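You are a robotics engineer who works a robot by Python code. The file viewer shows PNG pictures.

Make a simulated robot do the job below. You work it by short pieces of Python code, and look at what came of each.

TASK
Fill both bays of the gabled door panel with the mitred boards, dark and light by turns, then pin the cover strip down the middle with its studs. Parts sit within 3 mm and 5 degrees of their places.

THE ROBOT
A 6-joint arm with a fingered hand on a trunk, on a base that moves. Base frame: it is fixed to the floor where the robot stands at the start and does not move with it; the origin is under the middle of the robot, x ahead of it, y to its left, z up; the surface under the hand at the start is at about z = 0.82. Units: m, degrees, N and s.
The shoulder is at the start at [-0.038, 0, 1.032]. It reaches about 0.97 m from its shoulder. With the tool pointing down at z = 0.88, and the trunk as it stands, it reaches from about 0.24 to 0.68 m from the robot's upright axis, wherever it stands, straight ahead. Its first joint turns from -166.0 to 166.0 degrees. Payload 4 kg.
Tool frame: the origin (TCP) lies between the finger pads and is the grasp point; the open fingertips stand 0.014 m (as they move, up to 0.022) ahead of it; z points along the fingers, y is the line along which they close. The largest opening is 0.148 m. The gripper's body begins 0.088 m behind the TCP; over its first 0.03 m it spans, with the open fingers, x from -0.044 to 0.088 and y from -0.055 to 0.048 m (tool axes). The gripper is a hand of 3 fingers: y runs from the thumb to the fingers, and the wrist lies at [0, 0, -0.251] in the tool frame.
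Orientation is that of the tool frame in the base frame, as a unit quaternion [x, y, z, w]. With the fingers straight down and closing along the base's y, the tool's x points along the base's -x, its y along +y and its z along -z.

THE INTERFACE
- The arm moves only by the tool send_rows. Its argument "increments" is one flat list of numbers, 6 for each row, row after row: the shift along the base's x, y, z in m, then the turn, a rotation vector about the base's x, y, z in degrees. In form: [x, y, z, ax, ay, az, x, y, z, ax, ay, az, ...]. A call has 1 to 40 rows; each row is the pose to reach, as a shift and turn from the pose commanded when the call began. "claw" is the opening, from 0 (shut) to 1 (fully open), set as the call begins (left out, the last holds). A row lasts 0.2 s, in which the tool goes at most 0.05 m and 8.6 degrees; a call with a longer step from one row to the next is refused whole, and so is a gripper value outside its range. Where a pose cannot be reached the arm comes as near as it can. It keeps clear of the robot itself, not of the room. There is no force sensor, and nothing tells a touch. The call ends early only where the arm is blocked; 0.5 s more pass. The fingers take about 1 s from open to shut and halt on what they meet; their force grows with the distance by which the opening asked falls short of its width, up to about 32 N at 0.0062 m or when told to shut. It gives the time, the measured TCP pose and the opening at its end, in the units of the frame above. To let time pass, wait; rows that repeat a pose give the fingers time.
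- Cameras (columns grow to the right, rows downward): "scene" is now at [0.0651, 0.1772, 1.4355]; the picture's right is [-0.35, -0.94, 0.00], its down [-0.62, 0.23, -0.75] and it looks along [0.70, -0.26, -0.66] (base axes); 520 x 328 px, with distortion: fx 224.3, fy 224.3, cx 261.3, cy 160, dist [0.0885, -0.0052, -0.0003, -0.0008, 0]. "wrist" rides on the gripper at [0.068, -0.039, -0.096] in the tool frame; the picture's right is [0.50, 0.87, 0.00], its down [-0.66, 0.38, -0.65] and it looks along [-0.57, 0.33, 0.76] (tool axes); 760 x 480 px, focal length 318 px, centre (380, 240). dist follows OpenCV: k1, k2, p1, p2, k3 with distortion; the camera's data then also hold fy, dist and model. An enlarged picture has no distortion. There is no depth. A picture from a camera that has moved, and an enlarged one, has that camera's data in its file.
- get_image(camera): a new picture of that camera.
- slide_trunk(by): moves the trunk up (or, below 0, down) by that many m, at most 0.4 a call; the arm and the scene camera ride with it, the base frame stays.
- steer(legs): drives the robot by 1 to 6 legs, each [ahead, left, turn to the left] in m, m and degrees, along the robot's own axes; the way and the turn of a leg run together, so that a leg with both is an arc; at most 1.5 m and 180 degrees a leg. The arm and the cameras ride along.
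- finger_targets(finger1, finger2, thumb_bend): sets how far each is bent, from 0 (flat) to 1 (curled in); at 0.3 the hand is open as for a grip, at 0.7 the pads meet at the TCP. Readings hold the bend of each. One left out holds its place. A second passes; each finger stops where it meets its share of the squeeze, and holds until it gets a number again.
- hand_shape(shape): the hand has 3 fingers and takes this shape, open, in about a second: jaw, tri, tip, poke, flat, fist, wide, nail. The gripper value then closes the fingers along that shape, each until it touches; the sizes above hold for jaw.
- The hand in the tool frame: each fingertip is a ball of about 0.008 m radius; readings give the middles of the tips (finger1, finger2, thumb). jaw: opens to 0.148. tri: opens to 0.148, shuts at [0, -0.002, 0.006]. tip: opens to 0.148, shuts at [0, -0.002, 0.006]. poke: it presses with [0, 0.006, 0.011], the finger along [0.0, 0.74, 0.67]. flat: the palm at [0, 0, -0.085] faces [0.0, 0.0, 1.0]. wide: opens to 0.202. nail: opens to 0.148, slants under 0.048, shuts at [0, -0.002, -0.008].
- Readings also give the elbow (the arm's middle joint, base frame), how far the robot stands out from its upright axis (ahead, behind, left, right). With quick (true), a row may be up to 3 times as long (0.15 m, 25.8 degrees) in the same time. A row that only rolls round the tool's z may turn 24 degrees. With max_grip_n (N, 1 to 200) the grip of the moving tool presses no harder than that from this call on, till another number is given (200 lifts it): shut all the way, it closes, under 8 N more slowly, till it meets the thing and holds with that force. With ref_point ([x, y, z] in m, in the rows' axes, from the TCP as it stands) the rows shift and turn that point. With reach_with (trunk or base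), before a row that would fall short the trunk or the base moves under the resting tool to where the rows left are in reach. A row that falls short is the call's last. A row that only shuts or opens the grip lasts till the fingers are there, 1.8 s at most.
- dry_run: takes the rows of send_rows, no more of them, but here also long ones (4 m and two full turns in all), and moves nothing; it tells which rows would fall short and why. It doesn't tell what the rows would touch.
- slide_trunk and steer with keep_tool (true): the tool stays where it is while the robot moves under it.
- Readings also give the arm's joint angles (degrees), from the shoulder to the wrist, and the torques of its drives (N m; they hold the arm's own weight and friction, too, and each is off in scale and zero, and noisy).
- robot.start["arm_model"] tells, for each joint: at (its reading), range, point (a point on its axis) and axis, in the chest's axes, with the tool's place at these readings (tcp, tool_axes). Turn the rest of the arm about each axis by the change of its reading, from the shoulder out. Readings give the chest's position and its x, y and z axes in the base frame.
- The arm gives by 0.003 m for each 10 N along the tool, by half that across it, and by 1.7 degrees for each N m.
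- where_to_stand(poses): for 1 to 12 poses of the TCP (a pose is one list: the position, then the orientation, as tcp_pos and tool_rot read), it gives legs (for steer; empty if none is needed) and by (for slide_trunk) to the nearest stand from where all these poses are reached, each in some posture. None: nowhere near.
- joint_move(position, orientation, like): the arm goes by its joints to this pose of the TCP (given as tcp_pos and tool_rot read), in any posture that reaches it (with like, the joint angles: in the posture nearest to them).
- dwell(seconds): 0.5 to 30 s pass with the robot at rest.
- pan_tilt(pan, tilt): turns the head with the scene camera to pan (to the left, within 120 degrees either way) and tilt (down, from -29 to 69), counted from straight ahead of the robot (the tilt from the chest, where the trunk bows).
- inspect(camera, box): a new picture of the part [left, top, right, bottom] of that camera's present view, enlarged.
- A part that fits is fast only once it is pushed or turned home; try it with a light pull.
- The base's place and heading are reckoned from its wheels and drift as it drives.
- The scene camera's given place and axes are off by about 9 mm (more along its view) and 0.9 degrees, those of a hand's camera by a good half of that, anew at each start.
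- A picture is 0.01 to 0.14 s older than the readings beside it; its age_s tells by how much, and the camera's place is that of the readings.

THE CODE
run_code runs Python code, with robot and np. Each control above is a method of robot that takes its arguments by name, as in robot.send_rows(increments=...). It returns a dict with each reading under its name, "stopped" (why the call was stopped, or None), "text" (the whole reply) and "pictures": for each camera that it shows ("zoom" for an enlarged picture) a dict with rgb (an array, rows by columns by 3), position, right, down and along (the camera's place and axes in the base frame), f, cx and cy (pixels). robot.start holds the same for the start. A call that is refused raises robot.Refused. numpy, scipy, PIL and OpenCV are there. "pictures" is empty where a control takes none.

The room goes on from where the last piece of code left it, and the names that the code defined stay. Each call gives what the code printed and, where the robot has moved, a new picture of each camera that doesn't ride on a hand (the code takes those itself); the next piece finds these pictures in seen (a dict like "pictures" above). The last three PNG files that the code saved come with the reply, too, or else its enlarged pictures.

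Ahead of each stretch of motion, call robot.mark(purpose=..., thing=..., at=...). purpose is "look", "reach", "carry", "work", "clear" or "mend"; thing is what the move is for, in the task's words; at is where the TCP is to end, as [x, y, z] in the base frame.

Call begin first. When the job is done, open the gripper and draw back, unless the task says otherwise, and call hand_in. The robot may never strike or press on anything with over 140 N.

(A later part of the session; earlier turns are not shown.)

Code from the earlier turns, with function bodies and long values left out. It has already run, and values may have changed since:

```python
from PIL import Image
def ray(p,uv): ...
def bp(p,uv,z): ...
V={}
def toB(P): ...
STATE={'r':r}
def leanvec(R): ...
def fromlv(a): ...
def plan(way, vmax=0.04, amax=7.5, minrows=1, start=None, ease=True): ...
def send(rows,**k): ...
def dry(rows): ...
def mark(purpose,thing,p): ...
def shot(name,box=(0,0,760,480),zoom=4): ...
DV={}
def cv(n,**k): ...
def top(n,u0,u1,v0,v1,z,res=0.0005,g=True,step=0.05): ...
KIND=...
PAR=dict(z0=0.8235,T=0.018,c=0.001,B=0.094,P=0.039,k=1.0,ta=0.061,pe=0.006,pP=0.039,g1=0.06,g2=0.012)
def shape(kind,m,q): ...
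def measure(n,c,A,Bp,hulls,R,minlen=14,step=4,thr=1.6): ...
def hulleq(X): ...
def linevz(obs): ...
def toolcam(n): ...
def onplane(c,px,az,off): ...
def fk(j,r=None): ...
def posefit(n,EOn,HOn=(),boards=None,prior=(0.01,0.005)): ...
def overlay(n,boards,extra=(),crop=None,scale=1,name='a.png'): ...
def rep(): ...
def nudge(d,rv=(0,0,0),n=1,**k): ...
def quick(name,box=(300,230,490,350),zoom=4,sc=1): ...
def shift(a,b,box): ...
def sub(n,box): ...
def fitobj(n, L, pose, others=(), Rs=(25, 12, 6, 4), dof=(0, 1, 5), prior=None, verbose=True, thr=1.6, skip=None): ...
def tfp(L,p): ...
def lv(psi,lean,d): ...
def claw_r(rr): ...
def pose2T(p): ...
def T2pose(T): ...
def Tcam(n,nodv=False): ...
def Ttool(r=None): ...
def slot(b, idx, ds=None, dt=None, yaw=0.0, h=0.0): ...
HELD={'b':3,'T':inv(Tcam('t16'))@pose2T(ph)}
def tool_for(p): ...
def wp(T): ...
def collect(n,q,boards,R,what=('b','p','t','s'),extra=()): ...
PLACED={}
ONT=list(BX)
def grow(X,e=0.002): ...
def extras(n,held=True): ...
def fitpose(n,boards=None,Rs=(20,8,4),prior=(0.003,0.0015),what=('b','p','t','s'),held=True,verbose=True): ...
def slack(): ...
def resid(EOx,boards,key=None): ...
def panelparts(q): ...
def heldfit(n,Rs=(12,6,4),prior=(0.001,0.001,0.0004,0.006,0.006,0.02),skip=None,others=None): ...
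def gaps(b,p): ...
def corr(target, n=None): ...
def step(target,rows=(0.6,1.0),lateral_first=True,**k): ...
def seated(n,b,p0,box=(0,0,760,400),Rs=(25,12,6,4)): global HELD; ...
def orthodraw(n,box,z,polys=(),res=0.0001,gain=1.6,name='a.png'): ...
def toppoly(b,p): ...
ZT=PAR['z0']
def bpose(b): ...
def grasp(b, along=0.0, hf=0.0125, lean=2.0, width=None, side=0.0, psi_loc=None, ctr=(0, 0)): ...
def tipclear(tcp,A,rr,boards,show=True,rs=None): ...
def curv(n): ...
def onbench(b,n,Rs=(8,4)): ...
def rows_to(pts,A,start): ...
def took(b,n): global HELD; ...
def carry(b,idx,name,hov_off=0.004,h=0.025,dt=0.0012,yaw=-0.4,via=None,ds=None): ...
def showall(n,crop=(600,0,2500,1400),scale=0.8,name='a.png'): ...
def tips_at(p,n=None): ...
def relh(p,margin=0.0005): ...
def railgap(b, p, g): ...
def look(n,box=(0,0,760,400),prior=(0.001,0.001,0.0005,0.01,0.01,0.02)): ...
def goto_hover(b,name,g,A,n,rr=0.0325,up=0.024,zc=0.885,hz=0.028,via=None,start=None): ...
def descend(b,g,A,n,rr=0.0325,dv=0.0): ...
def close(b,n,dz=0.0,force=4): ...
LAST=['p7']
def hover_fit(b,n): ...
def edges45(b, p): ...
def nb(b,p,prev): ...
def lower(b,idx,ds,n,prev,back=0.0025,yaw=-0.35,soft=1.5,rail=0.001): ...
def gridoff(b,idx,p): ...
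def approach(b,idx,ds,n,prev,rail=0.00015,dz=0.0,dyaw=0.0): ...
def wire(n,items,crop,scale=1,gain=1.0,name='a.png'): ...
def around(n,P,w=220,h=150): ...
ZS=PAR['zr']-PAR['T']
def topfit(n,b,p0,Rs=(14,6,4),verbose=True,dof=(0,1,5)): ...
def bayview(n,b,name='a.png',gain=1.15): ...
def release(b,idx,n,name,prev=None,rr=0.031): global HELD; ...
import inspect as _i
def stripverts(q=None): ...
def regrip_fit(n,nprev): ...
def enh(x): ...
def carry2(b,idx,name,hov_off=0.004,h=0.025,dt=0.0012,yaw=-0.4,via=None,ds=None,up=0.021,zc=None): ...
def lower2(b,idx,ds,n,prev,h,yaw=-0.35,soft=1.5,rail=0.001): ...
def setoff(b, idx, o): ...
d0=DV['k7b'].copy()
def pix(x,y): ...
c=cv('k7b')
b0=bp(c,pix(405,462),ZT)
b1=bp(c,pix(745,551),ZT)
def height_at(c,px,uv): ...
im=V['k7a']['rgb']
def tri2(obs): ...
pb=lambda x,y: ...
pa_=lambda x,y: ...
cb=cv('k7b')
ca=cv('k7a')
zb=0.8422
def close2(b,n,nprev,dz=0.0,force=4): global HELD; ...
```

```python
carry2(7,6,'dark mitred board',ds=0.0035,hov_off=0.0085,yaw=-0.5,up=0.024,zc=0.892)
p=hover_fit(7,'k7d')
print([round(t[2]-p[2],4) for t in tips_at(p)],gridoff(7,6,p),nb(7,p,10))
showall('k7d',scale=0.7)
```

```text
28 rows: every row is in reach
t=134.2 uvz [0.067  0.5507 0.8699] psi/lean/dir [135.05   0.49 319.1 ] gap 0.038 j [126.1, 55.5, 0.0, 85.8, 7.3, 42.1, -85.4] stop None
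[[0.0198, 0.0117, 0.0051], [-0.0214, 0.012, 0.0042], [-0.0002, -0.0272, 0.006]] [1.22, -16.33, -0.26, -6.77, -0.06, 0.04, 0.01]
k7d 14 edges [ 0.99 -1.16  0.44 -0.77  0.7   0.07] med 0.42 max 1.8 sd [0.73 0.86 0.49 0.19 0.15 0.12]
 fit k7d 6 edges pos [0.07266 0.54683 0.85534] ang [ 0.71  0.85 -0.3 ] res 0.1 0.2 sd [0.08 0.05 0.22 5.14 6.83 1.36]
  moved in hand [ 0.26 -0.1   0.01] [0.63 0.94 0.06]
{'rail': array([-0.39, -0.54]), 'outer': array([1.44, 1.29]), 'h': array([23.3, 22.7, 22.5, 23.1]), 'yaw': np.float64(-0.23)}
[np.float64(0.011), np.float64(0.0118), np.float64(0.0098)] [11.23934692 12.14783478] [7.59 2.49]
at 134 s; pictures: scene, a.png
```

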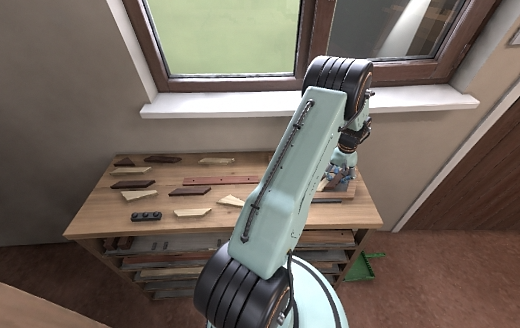

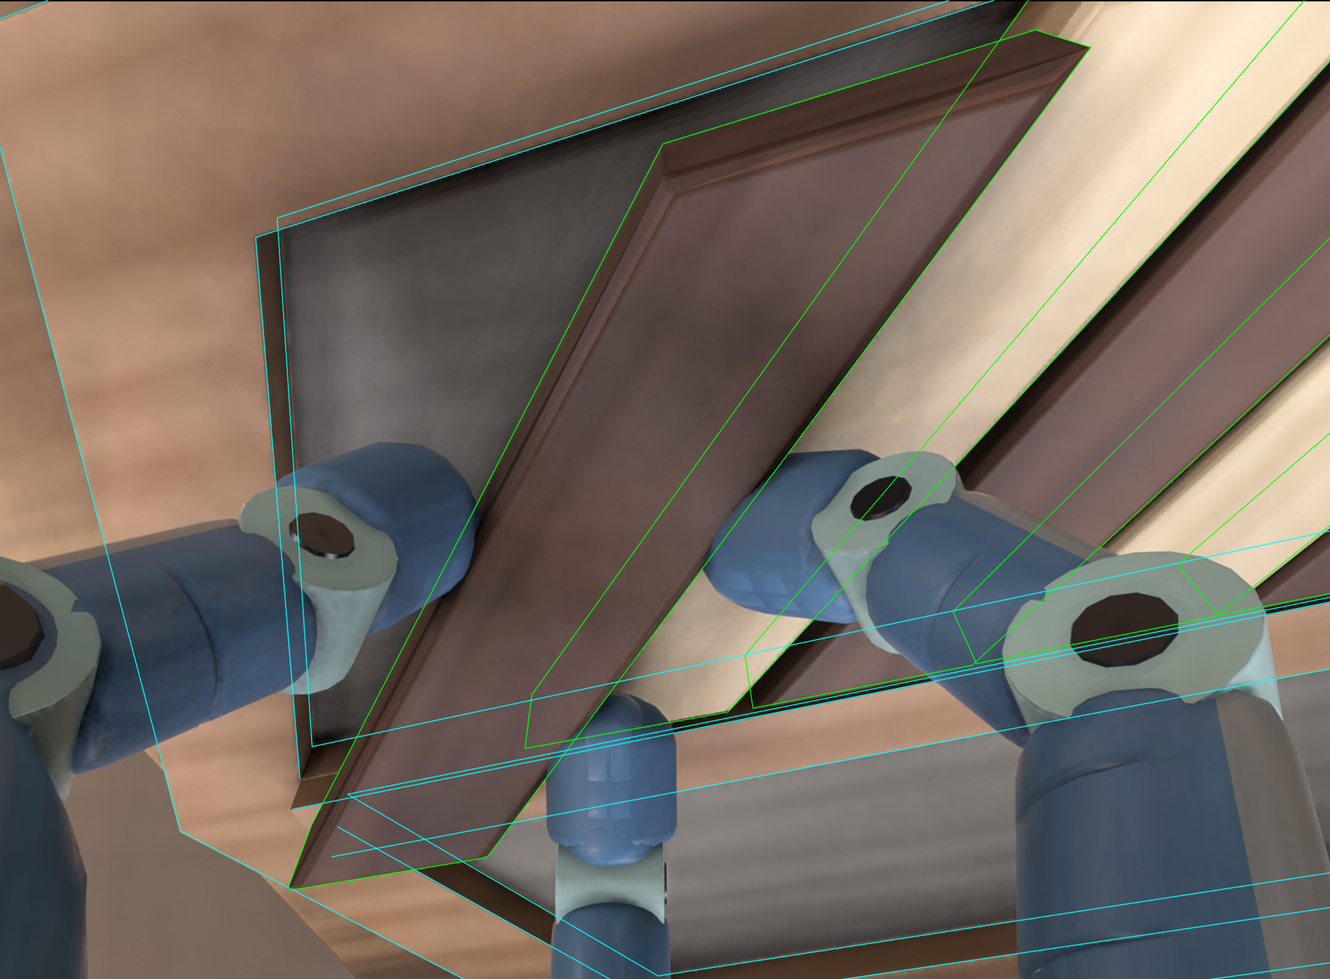

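```python
def lower3(b,idx,ds,n,prev,h,yaw=-0.35,soft=1.5,rail=0.001,tilt=(0,0),box=(0,0,760,400)):
    tg=slot(b,idx,ds=ds,yaw=yaw,h=h); tg[3:5]=np.radians(tilt); tg=railgap(b,tg,rail); tg[0]+=ds-gridoff(b,idx,tg).mean()/1000; print(relh(tg),gaps(b,tg),'gap to neighbour',nb(b,tg,prev) if prev else None)
    k=dict(max_grip_n=soft,claw=0.0) if soft else {}
    r=step(tg,rows=(0.45,0.85,1.0),**k); print(r['fingertips'],r['joint torques'])
    p=look(n,box=box,prior=(0.002,0.002,0.002,0.03,0.03,0.03)); LAST[0]=n
    print('offset',gridoff(b,idx,p).round(2),'tips',(tips_at(p)[:,2]-PAR['zr']-0.008).round(4))
    if prev: print('gap to neighbour',nb(b,p,prev))
    return p
p=lower3(7,6,0.0115,'k7e',10,h=0.0148,yaw=-0.3,rail=0.0009,soft=2.0,tilt=(-0.6,0.6))
showall('k7e',scale=0.5)
```

```text
(np.float64(0.015173190569205908), array([ 0.0147,  0.0144, -0.0022])) {'rail': array([1.1, 0.9]), 'outer': array([ 0.14, -0.07]), 'h': array([16. , 15.6, 13.6, 14. ]), 'yaw': np.float64(-0.3)} gap to neighbour [7.28 2.43]
  cmd [-1.64 -1.02 -8.2 ] [-1.31 -0.25 -0.07]
t=135.2 uvz [0.0672 0.5489 0.8641] psi/lean/dir [134.88   0.98  73.47] gap 0.0371 j [125.6, 56.5, 0.0, 85.0, 6.1, 42.8, -84.1] stop None
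[[0.0212, 0.0118, 0.005], [-0.0219, 0.0133, 0.0066], [-0.0001, -0.0281, 0.0065]] [1.41, -16.44, -0.15, -6.17, -0.02, 0.0, 0.03]
k7e 14 edges [ 1.32 -1.13 -0.63  1.31 -0.18  0.05] med 0.42 max 1.8 sd [0.69 0.77 0.47 0.17 0.14 0.1 ]
 fit k7e 6 edges pos [0.07055 0.54483 0.84801] ang [-2.21  0.92  0.17] res 0.12 0.4 sd [0.07 0.05 0.21 5.02 6.56 1.27]
  moved in hand [-0.26 -0.53 -0.62] [-1.71  0.16  0.56]
{'rail': array([1.12, 1.28]), 'outer': array([-1.06, -0.9 ]), 'h': array([18.4, 17.8, 12.6, 13.3]), 'yaw': np.float64(0.25)}
offset [12.04 11.43] tips [ 0.0017 -0.0006  0.0003]
gap to neighbour [8.39 1.78]
at 135 s; pictures: scene, a.png
```

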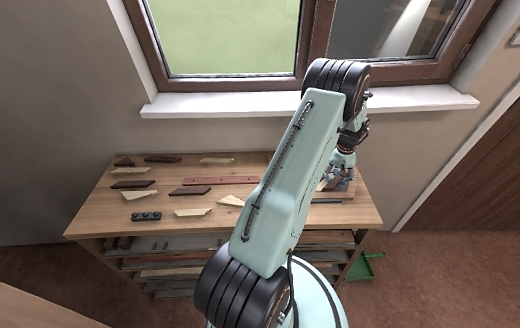

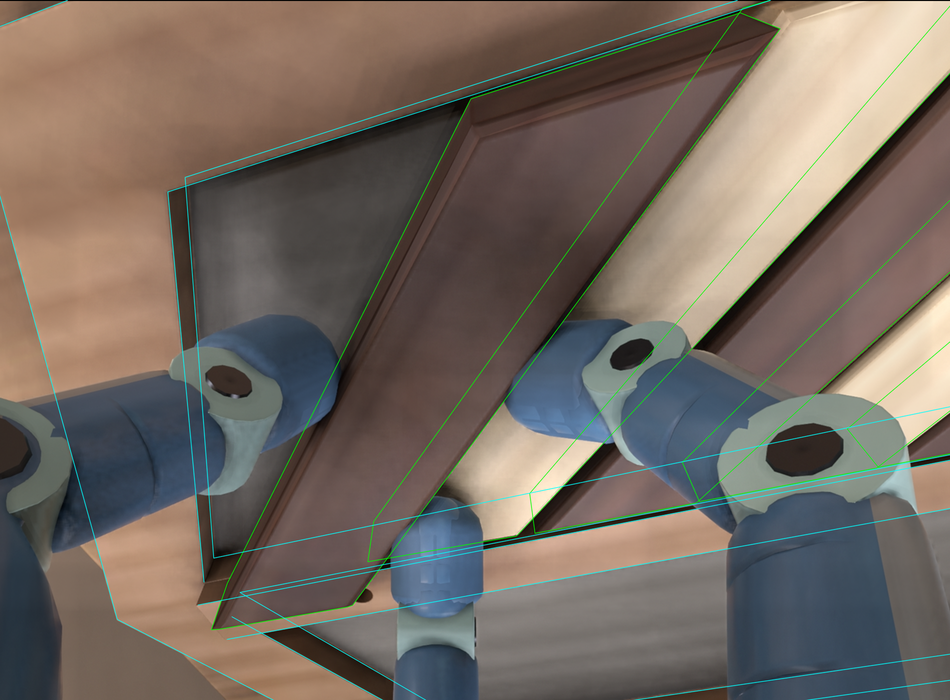

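```python
def target(b,idx,ds,h,yaw,rail,tilt=(0,0)):
    tg=slot(b,idx,ds=ds,yaw=yaw,h=h); tg[3:5]=np.radians(tilt); tg=railgap(b,tg,rail); tg[0]+=ds-gridoff(b,idx,tg).mean()/1000; return tg
def slide(tg,fr=(0.35,0.75,1.0),**k):
    d,rv=corr(tg); p=HELD['p']; p1=tg.copy(); p1[0]=p[0]; d1,_=corr(p1); R_=[np.r_[toB(d1+(d-d1)*f),toB(rv)] for f in fr]
    print('  cmd',(d*1000).round(2),rv.round(2)); r=send(R_,**k); print(r['fingertips'],r['joint torques']); return r
def check(b,idx,n,prev=None):
    p=look(n,prior=(0.002,0.002,0.002,0.03,0.03,0.03)); LAST[0]=n
    print('offset',gridoff(b,idx,p).round(2),'nominal',0.25+0.71*max(idx-1,0),'tips',(tips_at(p)[:,2]-PAR['zr']-0.008).round(4))
    if prev: print('gap to neighbour',nb(b,p,prev))
    return p
tg=target(7,6,0.0035,0.0153,-0.4,0.0005,tilt=(-0.8,0.6)); print(gaps(7,tg))
slide(tg); p=check(7,6,'k7f',10)
polys=[(toppoly(k,q),(0,255,0)) for k,q in PLACED.items()]
orthodraw('k7f',(-0.06,0.15,0.49,0.61),PAR['zr'],polys,res=0.00014,gain=1.15,name='a.png')
```

```text
{'rail': array([0.77, 0.5 ]), 'outer': array([0.71, 0.43]), 'h': array([16.6, 16.2, 13.9, 14.3]), 'yaw': np.float64(-0.4)}
  cmd [-7.01  0.72 -0.17] [ 1.4  -0.34 -0.65]
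t=136.1 uvz [0.0592 0.552  0.8642] psi/lean/dir [134.08   0.32 228.62] gap 0.0373 j [125.1, 55.5, 0.0, 87.3, 6.8, 40.3, -83.4] stop None
[[0.021, 0.0129, 0.0061], [-0.0219, 0.0133, 0.0066], [-0.0001, -0.0281, 0.0065]] [0.99, -15.83, -0.13, -6.05, 0.05, -0.08, -0.03]
k7f 14 edges [-0.28 -0.25 -0.59  0.74  0.42  0.39] med 0.4 max 1.8 sd [0.66 0.74 0.44 0.17 0.13 0.09]
 fit k7f 6 edges pos [0.06404 0.54594 0.84792] ang [-1.19  0.05 -0.97] res 0.14 0.5 sd [0.07 0.05 0.21 5.19 6.51 1.32]
  moved in hand [ 0.02  0.07 -0.08] [-0.15 -0.36 -0.35]
{'rail': array([1.32, 0.71]), 'outer': array([1.33, 0.72]), 'h': array([16.5, 16.5, 14.4, 14.5]), 'yaw': np.float64(-0.9)}
offset [2.15 5.35] nominal 3.8 tips [0.0003 0.     0.0001]
gap to neighbour [-1.5 -4.3]
at 136 s; pictures: scene, a.png
```

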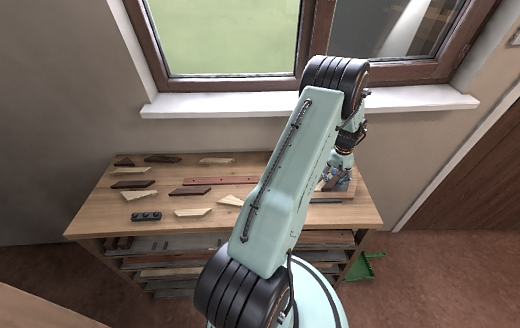

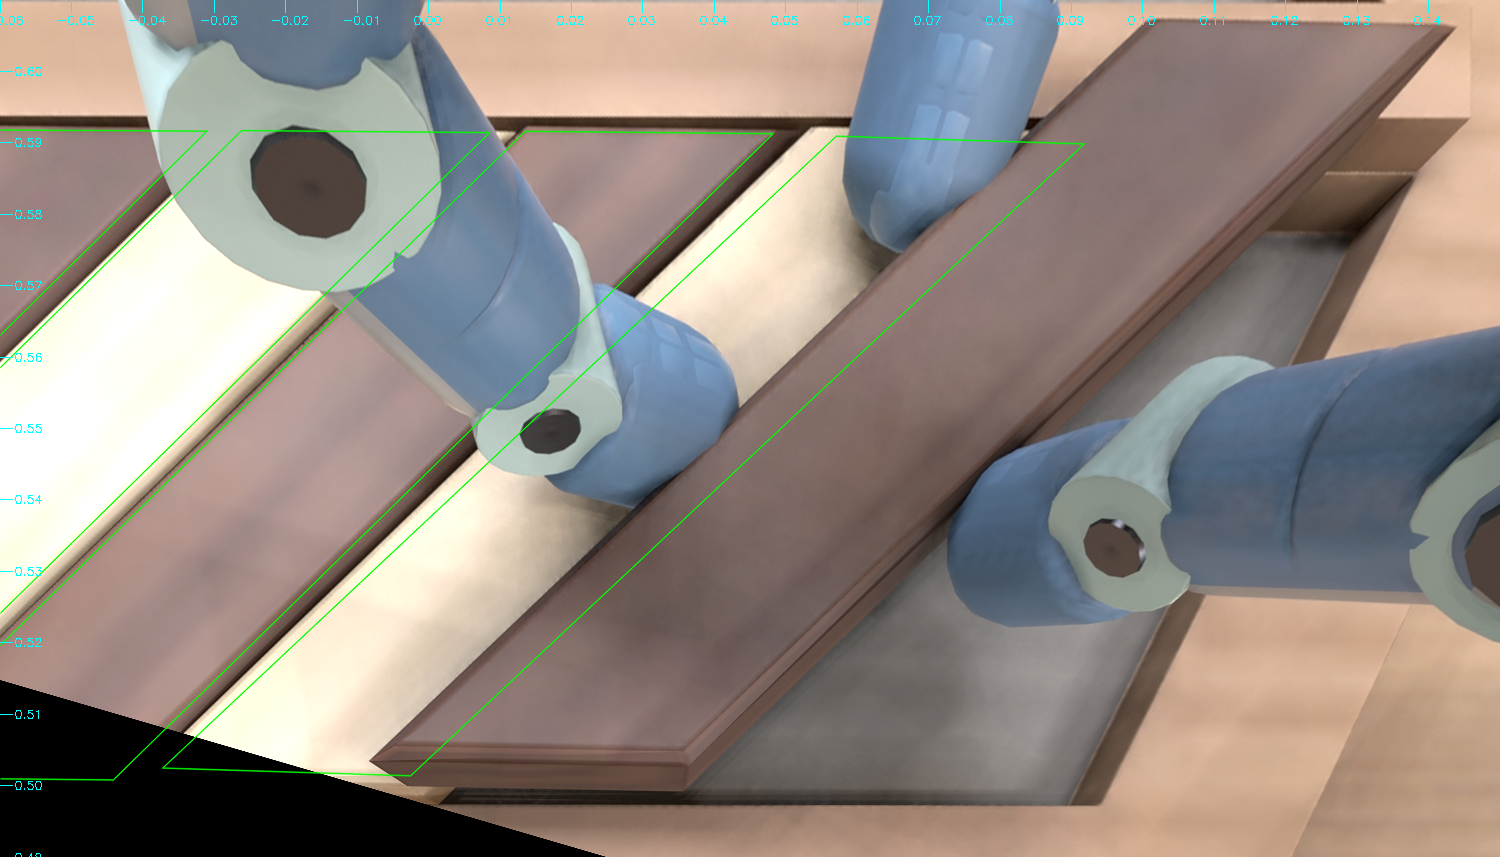

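```python
setoff(10,5,(1.7,4.7))
tg=target(7,6,0.0030,0.0153,-0.4,0.0001,tilt=(-1.0,0.1)); print(gaps(7,tg))
step(tg,rows=(1.0,)); p=check(7,6,'k7g',10)
polys=[(toppoly(k,q),(0,255,0)) for k,q in PLACED.items()]
orthodraw('k7g',(-0.06,0.15,0.49,0.61),PAR['zr'],polys,res=0.00014,gain=1.15,name='a.png')
```

```text
10 [1.69 4.7 ] -0.85
{'rail': array([0.37, 0.1 ]), 'outer': array([1.11, 0.84]), 'h': array([16.2, 16.2, 14.4, 14.4]), 'yaw': np.float64(-0.4)}
  cmd [-0.58  0.26 -0.14] [0.19 0.06 0.5 ]
t=136.8 uvz [0.0591 0.5519 0.8644] psi/lean/dir [134.56   0.26 210.43] gap 0.0373 j [125.2, 55.4, 0.0, 87.3, 6.8, 40.3, -83.9] stop None
k7g 14 edges [ 1.37 -1.4  -2.9   0.35 -0.77  0.12] med 0.46 max 1.8 sd [0.66 0.74 0.44 0.17 0.13 0.09]
 fit k7g 6 edges pos [0.06397 0.54582 0.84814] ang [-1.15  0.01 -0.76] res 0.13 0.5 sd [0.08 0.05 0.21 5.19 6.51 1.32]
  moved in hand [ 0.01  0.   -0.01] [ 0.04 -0.05 -0.28]
{'rail': array([1.19, 0.72]), 'outer': array([0.96, 0.49]), 'h': array([16.6, 16.6, 14.7, 14.7]), 'yaw': np.float64(-0.68)}
offset [2.64 5.11] nominal 3.8 tips [0.0005 0.0003 0.0003]
gap to neighbour [ 0.36 -0.17]
at 137 s; pictures: scene, a.png
```

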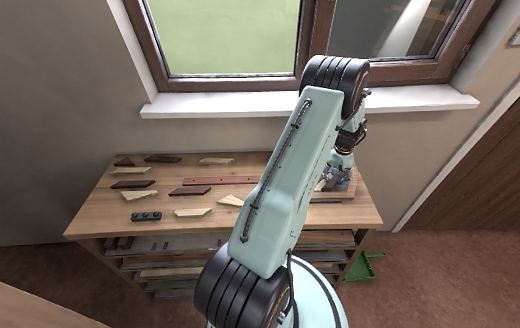

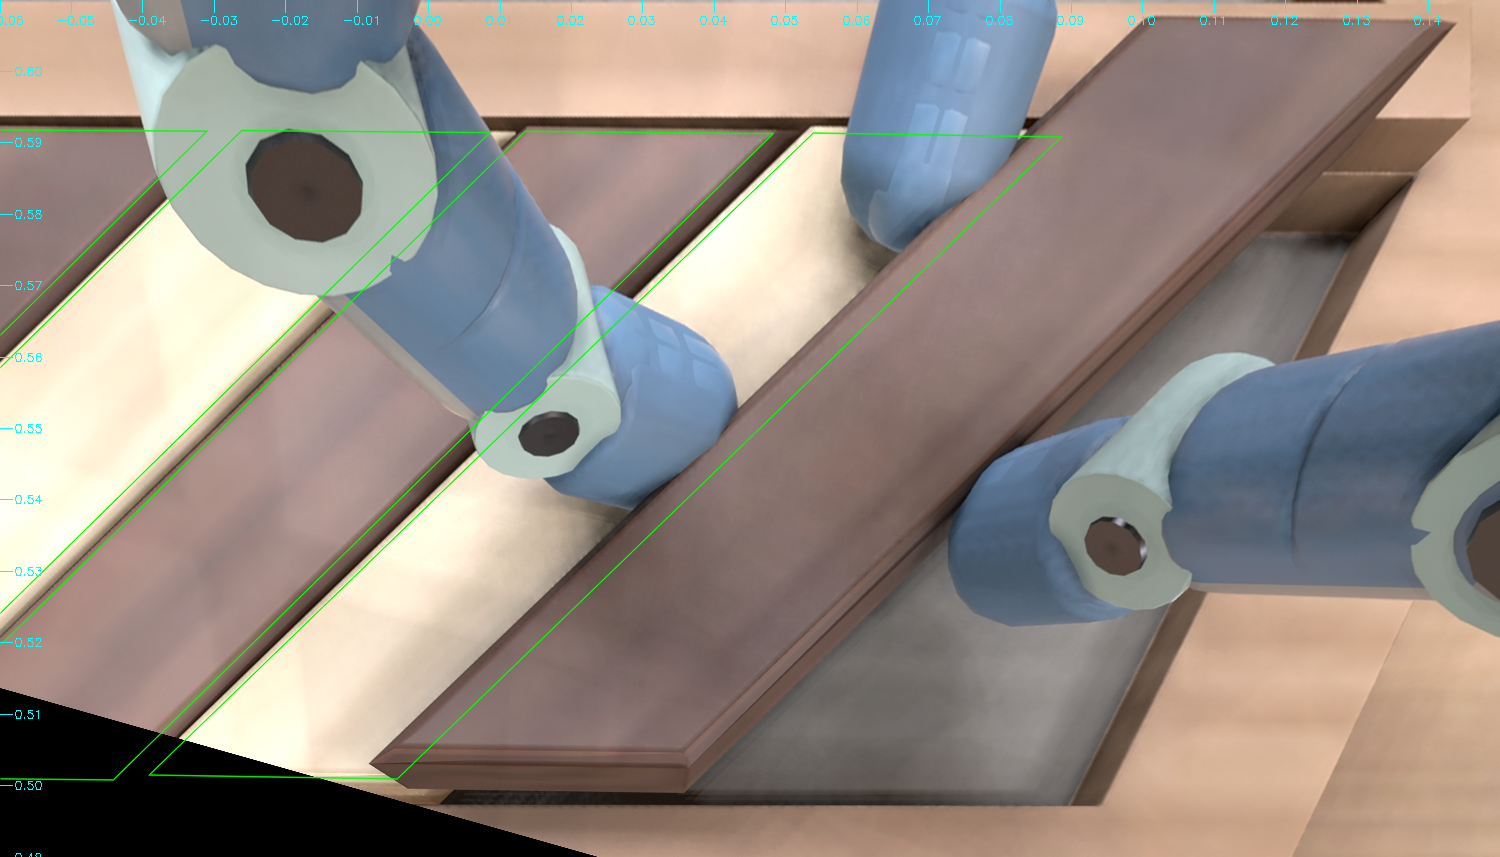

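```python
nudge([-0.0005,0.0004,0]); p=check(7,6,'k7h',10)
orthodraw('k7h',(-0.06,0.15,0.49,0.61),PAR['zr'],polys,res=0.00014,gain=1.15,name='a.png')
```

```text
t=137.2 uvz [0.0587 0.551  0.865 ] psi/lean/dir [134.56   0.26 210.43] gap 0.0374 j [125.0, 55.5, 0.0, 87.3, 6.8, 40.3, -83.8] stop None
k7h 14 edges [ 2.25 -0.96 -1.07  0.66 -0.03  0.59] med 0.42 max 1.7 sd [0.66 0.74 0.45 0.16 0.13 0.09]
 fit k7h 6 edges pos [0.06369 0.54606 0.84803] ang [-1.67 -0.41 -0.98] res 0.14 0.5 sd [0.07 0.05 0.21 5.23 6.45 1.33]
  moved in hand [ 0.31 -0.46  0.06] [-0.52 -0.41 -0.23]
{'rail': array([1.21, 0.6 ]), 'outer': array([1.47, 0.86]), 'h': array([16.4, 16.7, 14.7, 14.4]), 'yaw': np.float64(-0.91)}
offset [1.64 4.9 ] nominal 3.8 tips [0.0003 0.0003 0.0001]
gap to neighbour [-0.64 -0.39]
at 137 s; pictures: scene, a.png
```

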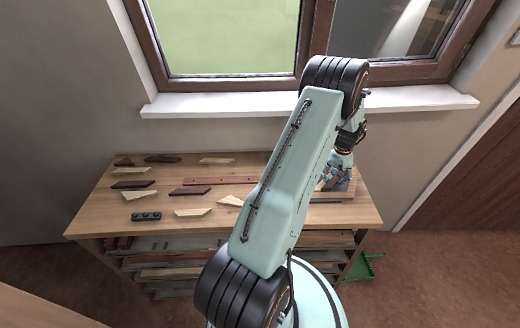

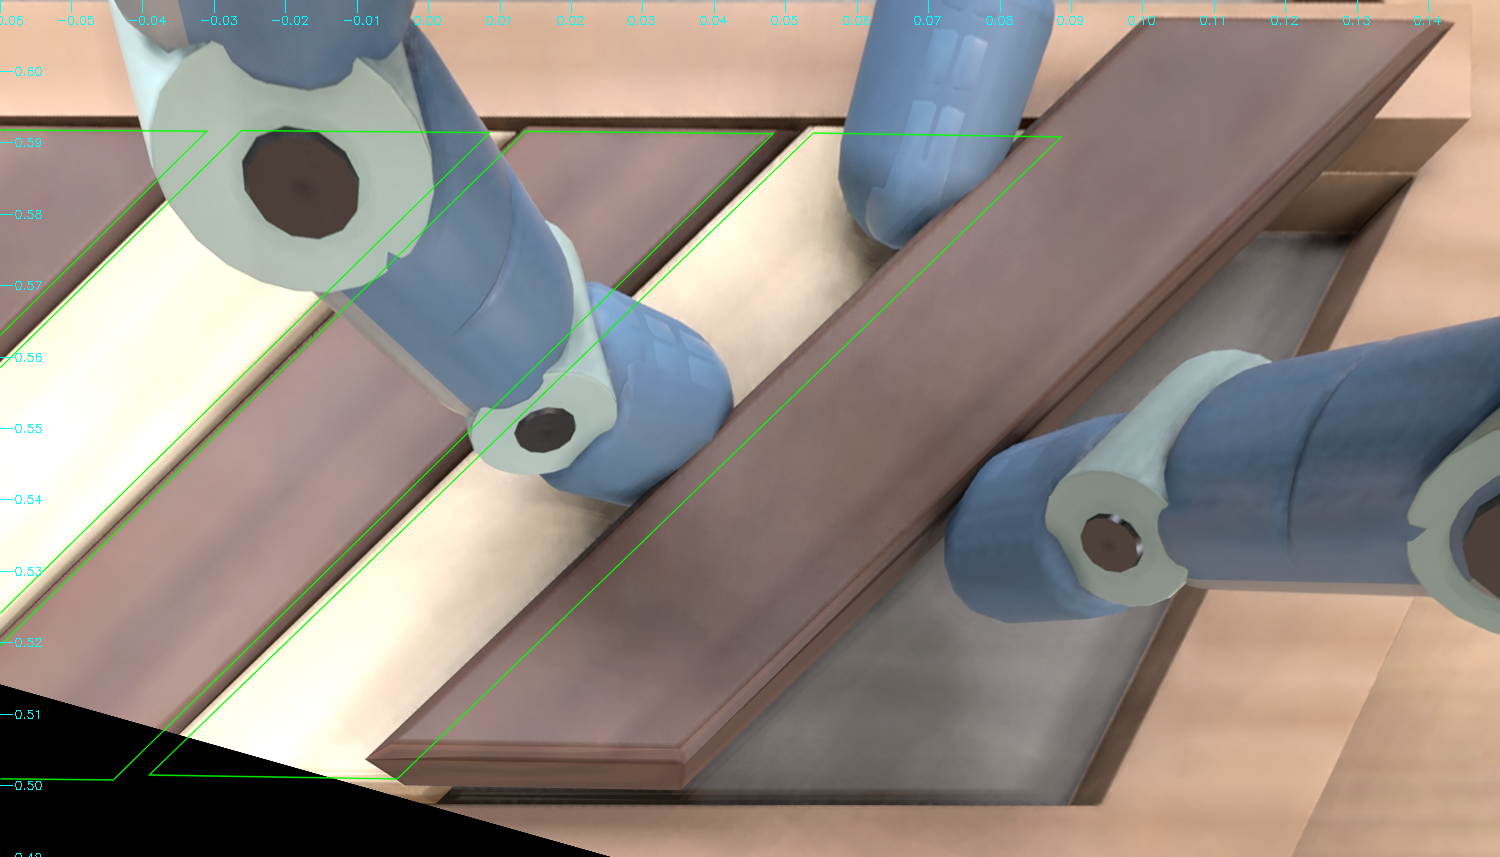

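```python
for yaw in (0,-0.3,-0.6,-0.9):
  for ds in (0.004,0.005):
    tg=target(12,7,ds,0.013,yaw,0.0001); print(yaw,gridoff(12,7,tg).round(2),gaps(12,tg))
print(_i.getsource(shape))
# light/dark joint lines measured in the ortho view
def joint(n,k0,box=None):
    u0,u1,v0,v1=-0.17,0.16,0.50,0.60; res=0.0001; o=top(n,u0,u1,v0,v1,PAR['zr']-0.0015,res,False).astype(float).sum(2); return o
o=joint('k7h',0)
import matplotlib; matplotlib.use('Agg')
```

```text
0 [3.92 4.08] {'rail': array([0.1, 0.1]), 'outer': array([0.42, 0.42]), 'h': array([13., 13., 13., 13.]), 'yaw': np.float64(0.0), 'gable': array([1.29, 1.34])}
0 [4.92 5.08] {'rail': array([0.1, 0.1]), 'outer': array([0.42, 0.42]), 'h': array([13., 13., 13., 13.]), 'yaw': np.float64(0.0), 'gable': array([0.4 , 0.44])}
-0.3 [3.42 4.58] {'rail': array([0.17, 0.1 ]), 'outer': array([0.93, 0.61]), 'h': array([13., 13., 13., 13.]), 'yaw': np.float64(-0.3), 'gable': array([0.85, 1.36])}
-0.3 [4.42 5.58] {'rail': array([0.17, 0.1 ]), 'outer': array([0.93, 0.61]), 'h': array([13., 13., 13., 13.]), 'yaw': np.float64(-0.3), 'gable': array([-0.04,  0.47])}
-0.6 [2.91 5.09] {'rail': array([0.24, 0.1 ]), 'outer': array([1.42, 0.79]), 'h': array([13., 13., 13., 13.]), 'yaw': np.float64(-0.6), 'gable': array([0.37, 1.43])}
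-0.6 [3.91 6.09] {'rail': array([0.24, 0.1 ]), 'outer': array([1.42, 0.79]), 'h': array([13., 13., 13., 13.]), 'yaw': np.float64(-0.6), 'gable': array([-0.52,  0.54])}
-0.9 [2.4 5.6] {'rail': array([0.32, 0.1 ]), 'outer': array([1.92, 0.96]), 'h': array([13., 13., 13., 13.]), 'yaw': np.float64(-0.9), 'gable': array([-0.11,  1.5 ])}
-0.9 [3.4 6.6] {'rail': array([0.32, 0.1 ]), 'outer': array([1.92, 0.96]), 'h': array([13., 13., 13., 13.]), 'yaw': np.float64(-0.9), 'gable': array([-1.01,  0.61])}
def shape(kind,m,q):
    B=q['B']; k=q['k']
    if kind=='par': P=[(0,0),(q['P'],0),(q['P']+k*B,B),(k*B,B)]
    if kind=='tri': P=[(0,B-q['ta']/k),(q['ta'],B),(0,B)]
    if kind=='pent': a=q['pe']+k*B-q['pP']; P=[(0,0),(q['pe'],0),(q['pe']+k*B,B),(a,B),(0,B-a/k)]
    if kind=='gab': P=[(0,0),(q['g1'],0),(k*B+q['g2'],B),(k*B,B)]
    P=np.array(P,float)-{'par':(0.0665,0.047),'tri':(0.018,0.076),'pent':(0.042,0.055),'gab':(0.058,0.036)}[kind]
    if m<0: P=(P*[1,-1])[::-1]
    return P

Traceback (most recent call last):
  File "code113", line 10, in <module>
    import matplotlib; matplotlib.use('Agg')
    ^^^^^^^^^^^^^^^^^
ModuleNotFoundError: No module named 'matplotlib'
at 137 s; pictures: none, as the robot has not moved
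```

```python
nudge([0.0011,0.0005,0]); p=check(7,6,'k7i',10)
gp=gaps(7,p)
if gp['outer'].min()>0.7: release(7,6,'k7j','dark mitred board',10)
else: showall('k7i',scale=0.5)
```

```text
t=137.6 uvz [0.0593 0.552  0.8648] psi/lean/dir [134.56   0.26 210.43] gap 0.0376 j [125.1, 55.6, 0.0, 86.9, 6.8, 40.5, -83.8] stop None
k7i 14 edges [ 1.13 -1.4  -1.61  0.77 -1.65 -0.16] med 0.47 max 1.8 sd [0.66 0.75 0.44 0.17 0.13 0.1 ]
 fit k7i 6 edges pos [0.06429 0.5466  0.84794] ang [-1.62 -0.15 -0.99] res 0.12 0.4 sd [0.07 0.05 0.21 5.19 6.43 1.31]
  moved in hand [-0.29 -0.2  -0.05] [ 0.08  0.26 -0.  ]
{'rail': array([0.68, 0.06]), 'outer': array([2.02, 1.4 ]), 'h': array([16.6, 16.7, 14.4, 14.2]), 'yaw': np.float64(-0.91)}
offset [1.66 4.94] nominal 3.8 tips [0.0003 0.0022 0.0001]
gap to neighbour [-0.62 -0.34]
t=138.6 uvz [0.0593 0.5523 0.865 ] psi/lean/dir [134.56   0.26 210.43] gap 0.0455 j [125.1, 55.6, 0.0, 86.9, 6.8, 40.5, -83.8] stop None
k7j 13 edges [ 1.19 -1.66 -1.39  0.81 -1.57 -0.05] med 0.53 max 1.9 sd [0.69 0.77 0.46 0.17 0.14 0.1 ]
too few edges
at 139 s; pictures: scene, a.png
```

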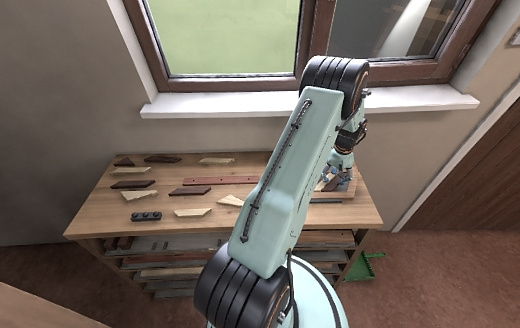

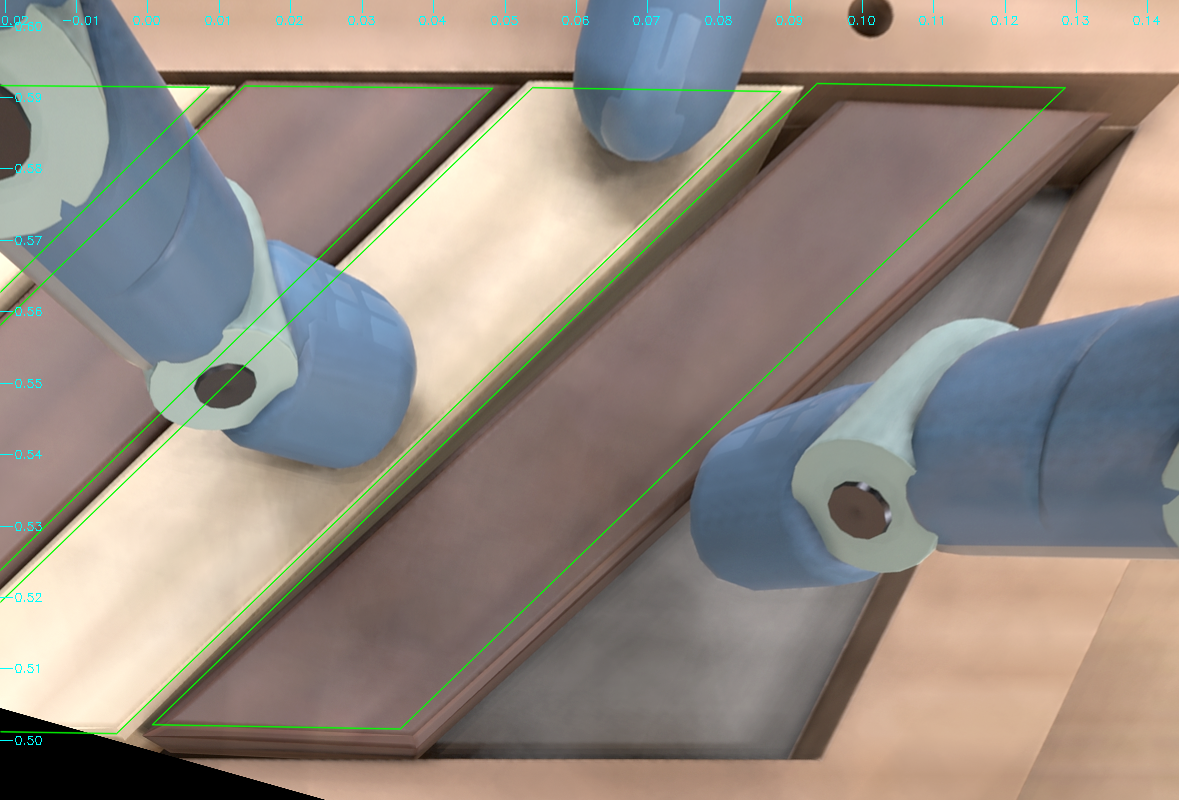

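```python
setoff(10,5,(1.6,4.5)); setoff(7,6,(2.5,11.5))
p=topfit('k7j',7,PLACED[7],Rs=(16,8,4))
if p is not None: PLACED[7]=p; print(gridoff(7,6,p),gaps(7,p))
bayview('k7j',7)
def tipsT(tcp,A,rr):
    Rm=fromlv(A); return np.array([tcp+Rm.apply([rr*np.cos(np.radians(az)),rr*np.sin(np.radians(az)),0.006]) for az in (30,150,270)])
def facept(b,p,v,edge=-1):
    # point on the upper (edge=-1) or lower (0) slanted face at bench v
    m=KIND[b][1]; q=PAR; e=edges45(b,p)[edge]/1000; W=q['hb']-q['hr']; t=q['hb']+(v-q['pv'])*m
    return q['pu']+q['ub']+t+e[0]+(e[1]-e[0])*t/W
print(facept(7,PLACED[7],0.564), STATE['r']['fingertips'])
s=curv('k7j'); print(tipsT(s[0],leanvec(s[1]),0.031))
```

```text
10 [1.59 4.5 ] -0.82
7 [ 2.51 11.47] -2.54
too few edges
0.10807306987330671 [[0.0261, 0.0146, 0.006], [-0.0266, 0.0146, 0.0047], [0.0003, -0.0309, 0.0058]]
[[0.02889    0.54441031 0.8585154 ]
 [0.06713514 0.582096   0.8588286 ]
 [0.08064944 0.53013101 0.85876505]]
at 139 s; pictures: a.png
```

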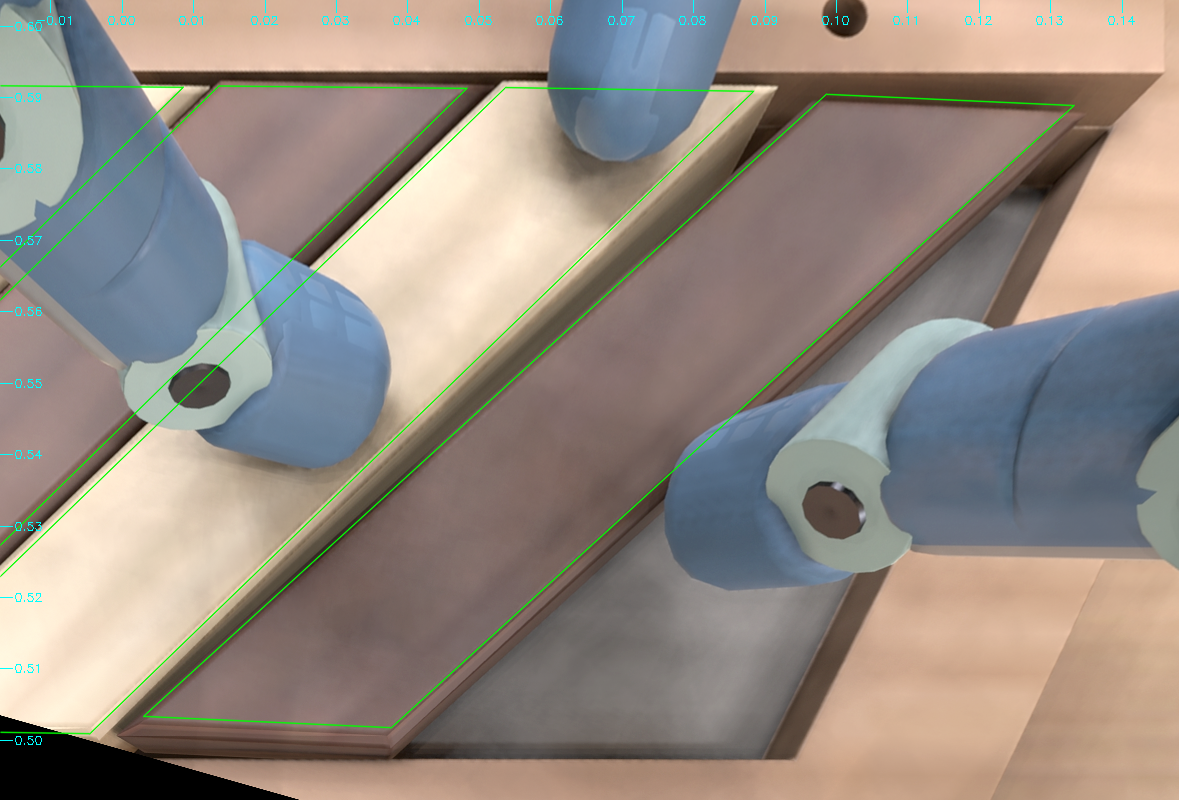

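```python
def tcp_for_tip(P,A,rr,k=2):
    return np.array(P)-tipsT(np.zeros(3),A,rr)[k]
A1=np.array(lv(135,8.5,315)); rr=0.035; vc=0.558; zt=0.8518
pt=slot(7,6,ds=0,yaw=-0.4); pt[0]+=0.0024-gridoff(7,6,pt).mean()/1000
u_start=facept(7,PLACED[7],vc)+0.0109+0.003; u_end=facept(7,pt,vc)+0.0104
st=curv('k7j'); P0=tcp_for_tip([u_start,vc,zt],A1,rr); P1=tcp_for_tip([u_end,vc,zt],A1,rr)
print(u_start,u_end,tipsT(P0,A1,rr).round(4)); tipclear(P0,A1,rr,ONT)
mid=(st[0]+P0)/2+[0.002,-0.001,0.003]
rows=plan([(mid,(leanvec(st[1])+A1)/2),(P0+[0,0,0.001],A1)],vmax=0.02,amax=4,start=st)
rows=np.r_[rows,rows_to([P0+(P1-P0)*0.35,P0+(P1-P0)*0.7,P1],A1,st)]
print(rows.round(4)); dry(rows)
mark('work','dark mitred board',P1)
r=send(rows,claw=claw_r(rr),max_grip_n=10); print(r['fingertips'],r['joint torques'])
shot('k7k',box=(0,0,760,400)); fitpose('k7k',Rs=(20,8,4),what=('p',)); LAST[0]='k7k'
s=curv('k7k'); print(tipsT(s[0],leanvec(s[1]),rr).round(4))
setoff(7,6,(1.7,3.1)); setoff(10,5,(1.3,2.7)); setoff(4,4,(1.1,2.3))
polys=[(toppoly(k,q),(0,255,0)) for k,q in PLACED.items()]
orthodraw('k7k',(-0.06,0.15,0.49,0.61),PAR['zr'],polys,res=0.00014,gain=1.15,name='a.png')
```

```text
0.11540602478350581 0.10481283597930638 [[0.0573 0.5733 0.8596]
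 [0.1001 0.6161 0.8596]
 [0.1154 0.558  0.8518]]
[('f1', np.float64(36.0), [('P10', np.float64(1.5)), ('P7', np.float64(8.6))]), ('f2', np.float64(36.0), [('rail', np.float64(3.6)), ('P7', np.float64(18.1))]), ('th', np.float64(28.2), [('P7', np.float64(1.5)), ('gn', np.float64(7.4))])]
[[-2.2000e-03 -5.9000e-03  1.1000e-03 -1.1830e-01 -1.1321e+00  5.9000e-02]
 [-5.6000e-03 -1.8200e-02  2.1000e-03 -3.7160e-01 -3.5196e+00  1.8350e-01]
 [-7.7000e-03 -3.0800e-02  1.5000e-03 -6.4360e-01 -6.0322e+00  3.1440e-01]
 [-8.3000e-03 -3.9600e-02  1.0000e-04 -8.3930e-01 -7.8094e+00  4.0690e-01]
 [-8.4000e-03 -4.3300e-02 -8.0000e-04 -9.2410e-01 -8.5714e+00  4.4650e-01]
 [-5.4000e-03 -4.1100e-02 -1.8000e-03 -9.2410e-01 -8.5714e+00  4.4650e-01]
 [-2.5000e-03 -3.8900e-02 -1.8000e-03 -9.2410e-01 -8.5714e+00  4.4650e-01]
 [ 1.0000e-04 -3.7000e-02 -1.8000e-03 -9.2410e-01 -8.5714e+00  4.4650e-01]]
8 rows: every row is in reach
t=140.7 uvz [0.0825 0.5812 0.8637] psi/lean/dir [135.02   8.95 314.93] gap 0.0534 j [128.9, 60.4, 0.0, 77.9, 18.5, 45.6, -96.0] stop None
[[0.0307, 0.0166, 0.0057], [-0.0302, 0.0168, 0.0061], [0.0006, -0.0348, 0.0069]] [1.44, -16.7, -0.43, -6.61, 0.16, 0.13, -0.03]
k7k 11 edges [ 0.59 -1.22  0.74  0.75 -1.07  0.06] med 0.3 max 2.1 sd [0.78 1.21 0.48 0.3  0.14 0.3 ]
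[[0.0467 0.5729 0.8598]
 [0.0896 0.6158 0.8598]
 [0.1049 0.5577 0.8518]]
7 [1.66 3.14] -0.39
10 [1.26 2.74] -0.39
4 [1.05 2.34] -0.34
at 141 s; pictures: scene, a.png
```

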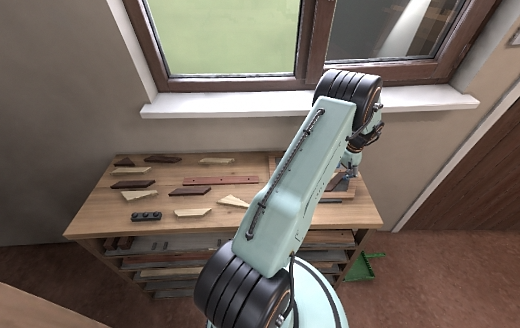

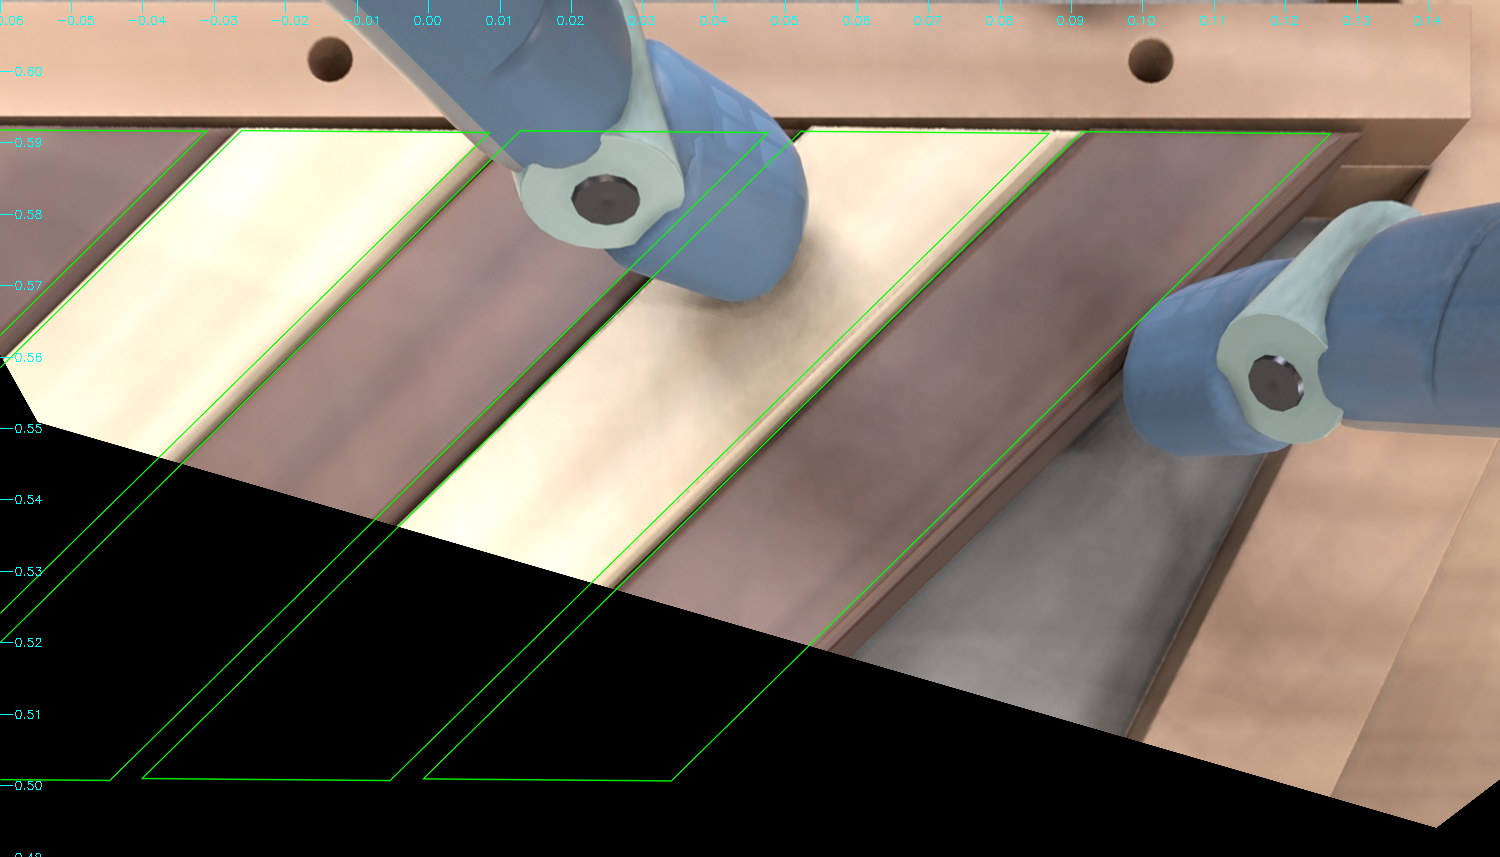

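```python
def edgeoff(n,b,idx,p,which=-1,level='bottom',R=14):
    # measured shift (mm along the bay) of a slanted edge of a placed board at the outer wall and at the rail
    m=KIND[b][1]; c=cv(n); q=PAR; z={'bottom':ZS,'cham':q['zr']-q['c'],'top':q['zr']}[level]; ins=(q['c']*np.sqrt(2) if level=='top' else 0)*(-1 if which==-1 else 1)
    vs=q['pv']-m*np.array([q['hb']-0.006,q['hr']+0.006]); X=np.array([[facept(b,p,v,which)+ins,v,z] for v in vs])
    oth=list(panelparts(PAR)[0].values())
    mm=measure(n,c,X[0],X[1],[hulleq(x) for x in oth],R,thr=1.2,minlen=20)
    if not mm: return None
    Y=bp(c,mm[0],z); d=np.array([Y[i,0]-facept(b,p,Y[i,1],which)-ins for i in range(2)]); t=q['hb']+(Y[:,1]-q['pv'])*m; W=q['hb']-q['hr']
    k=(d[1]-d[0])/(t[1]-t[0]); out=np.array([d[0]-k*t[0],d[0]+k*(W-t[0])])*1000
    print(b,which,level,'n',mm[1],'t',(t*1000).round(0),'shift',(d*1000).round(2),'-> offsets',(gridoff(b,idx,p)+out).round(2)); return gridoff(b,idx,p)+out
edgeoff('k7k',7,6,PLACED[7],-1,'bottom',R=16)
edgeoff('k7k',7,6,PLACED[7],0,'top',R=14)
edgeoff('k7k',10,5,PLACED[10],0,'top',R=14)
edgeoff('k7k',4,4,PLACED[4],0,'top',R=10)
edgeoff('k7k',14,3,PLACED[14],0,'top',R=10)
showall('k7k',crop=(600,0,2500,1100),scale=0.8)
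```

```text
7 -1 bottom n 160 t [28. 55.] shift [1.32 1.77] -> offsets [2.5  5.58]
7 0 top n 210 t [36. 66.] shift [-0.51  0.1 ] -> offsets [0.41 3.81]
10 0 top n 162 t [43. 66.] shift [-0.26  0.24] -> offsets [0.07 3.58]
4 0 top n 203 t [53. 82.] shift [-0.02  0.47] -> offsets [0.14 3.02]
14 0 top n 135 t [66. 85.] shift [-0.8  -0.64] -> offsets [-0.49  1.78]
at 141 s; pictures: a.png
```

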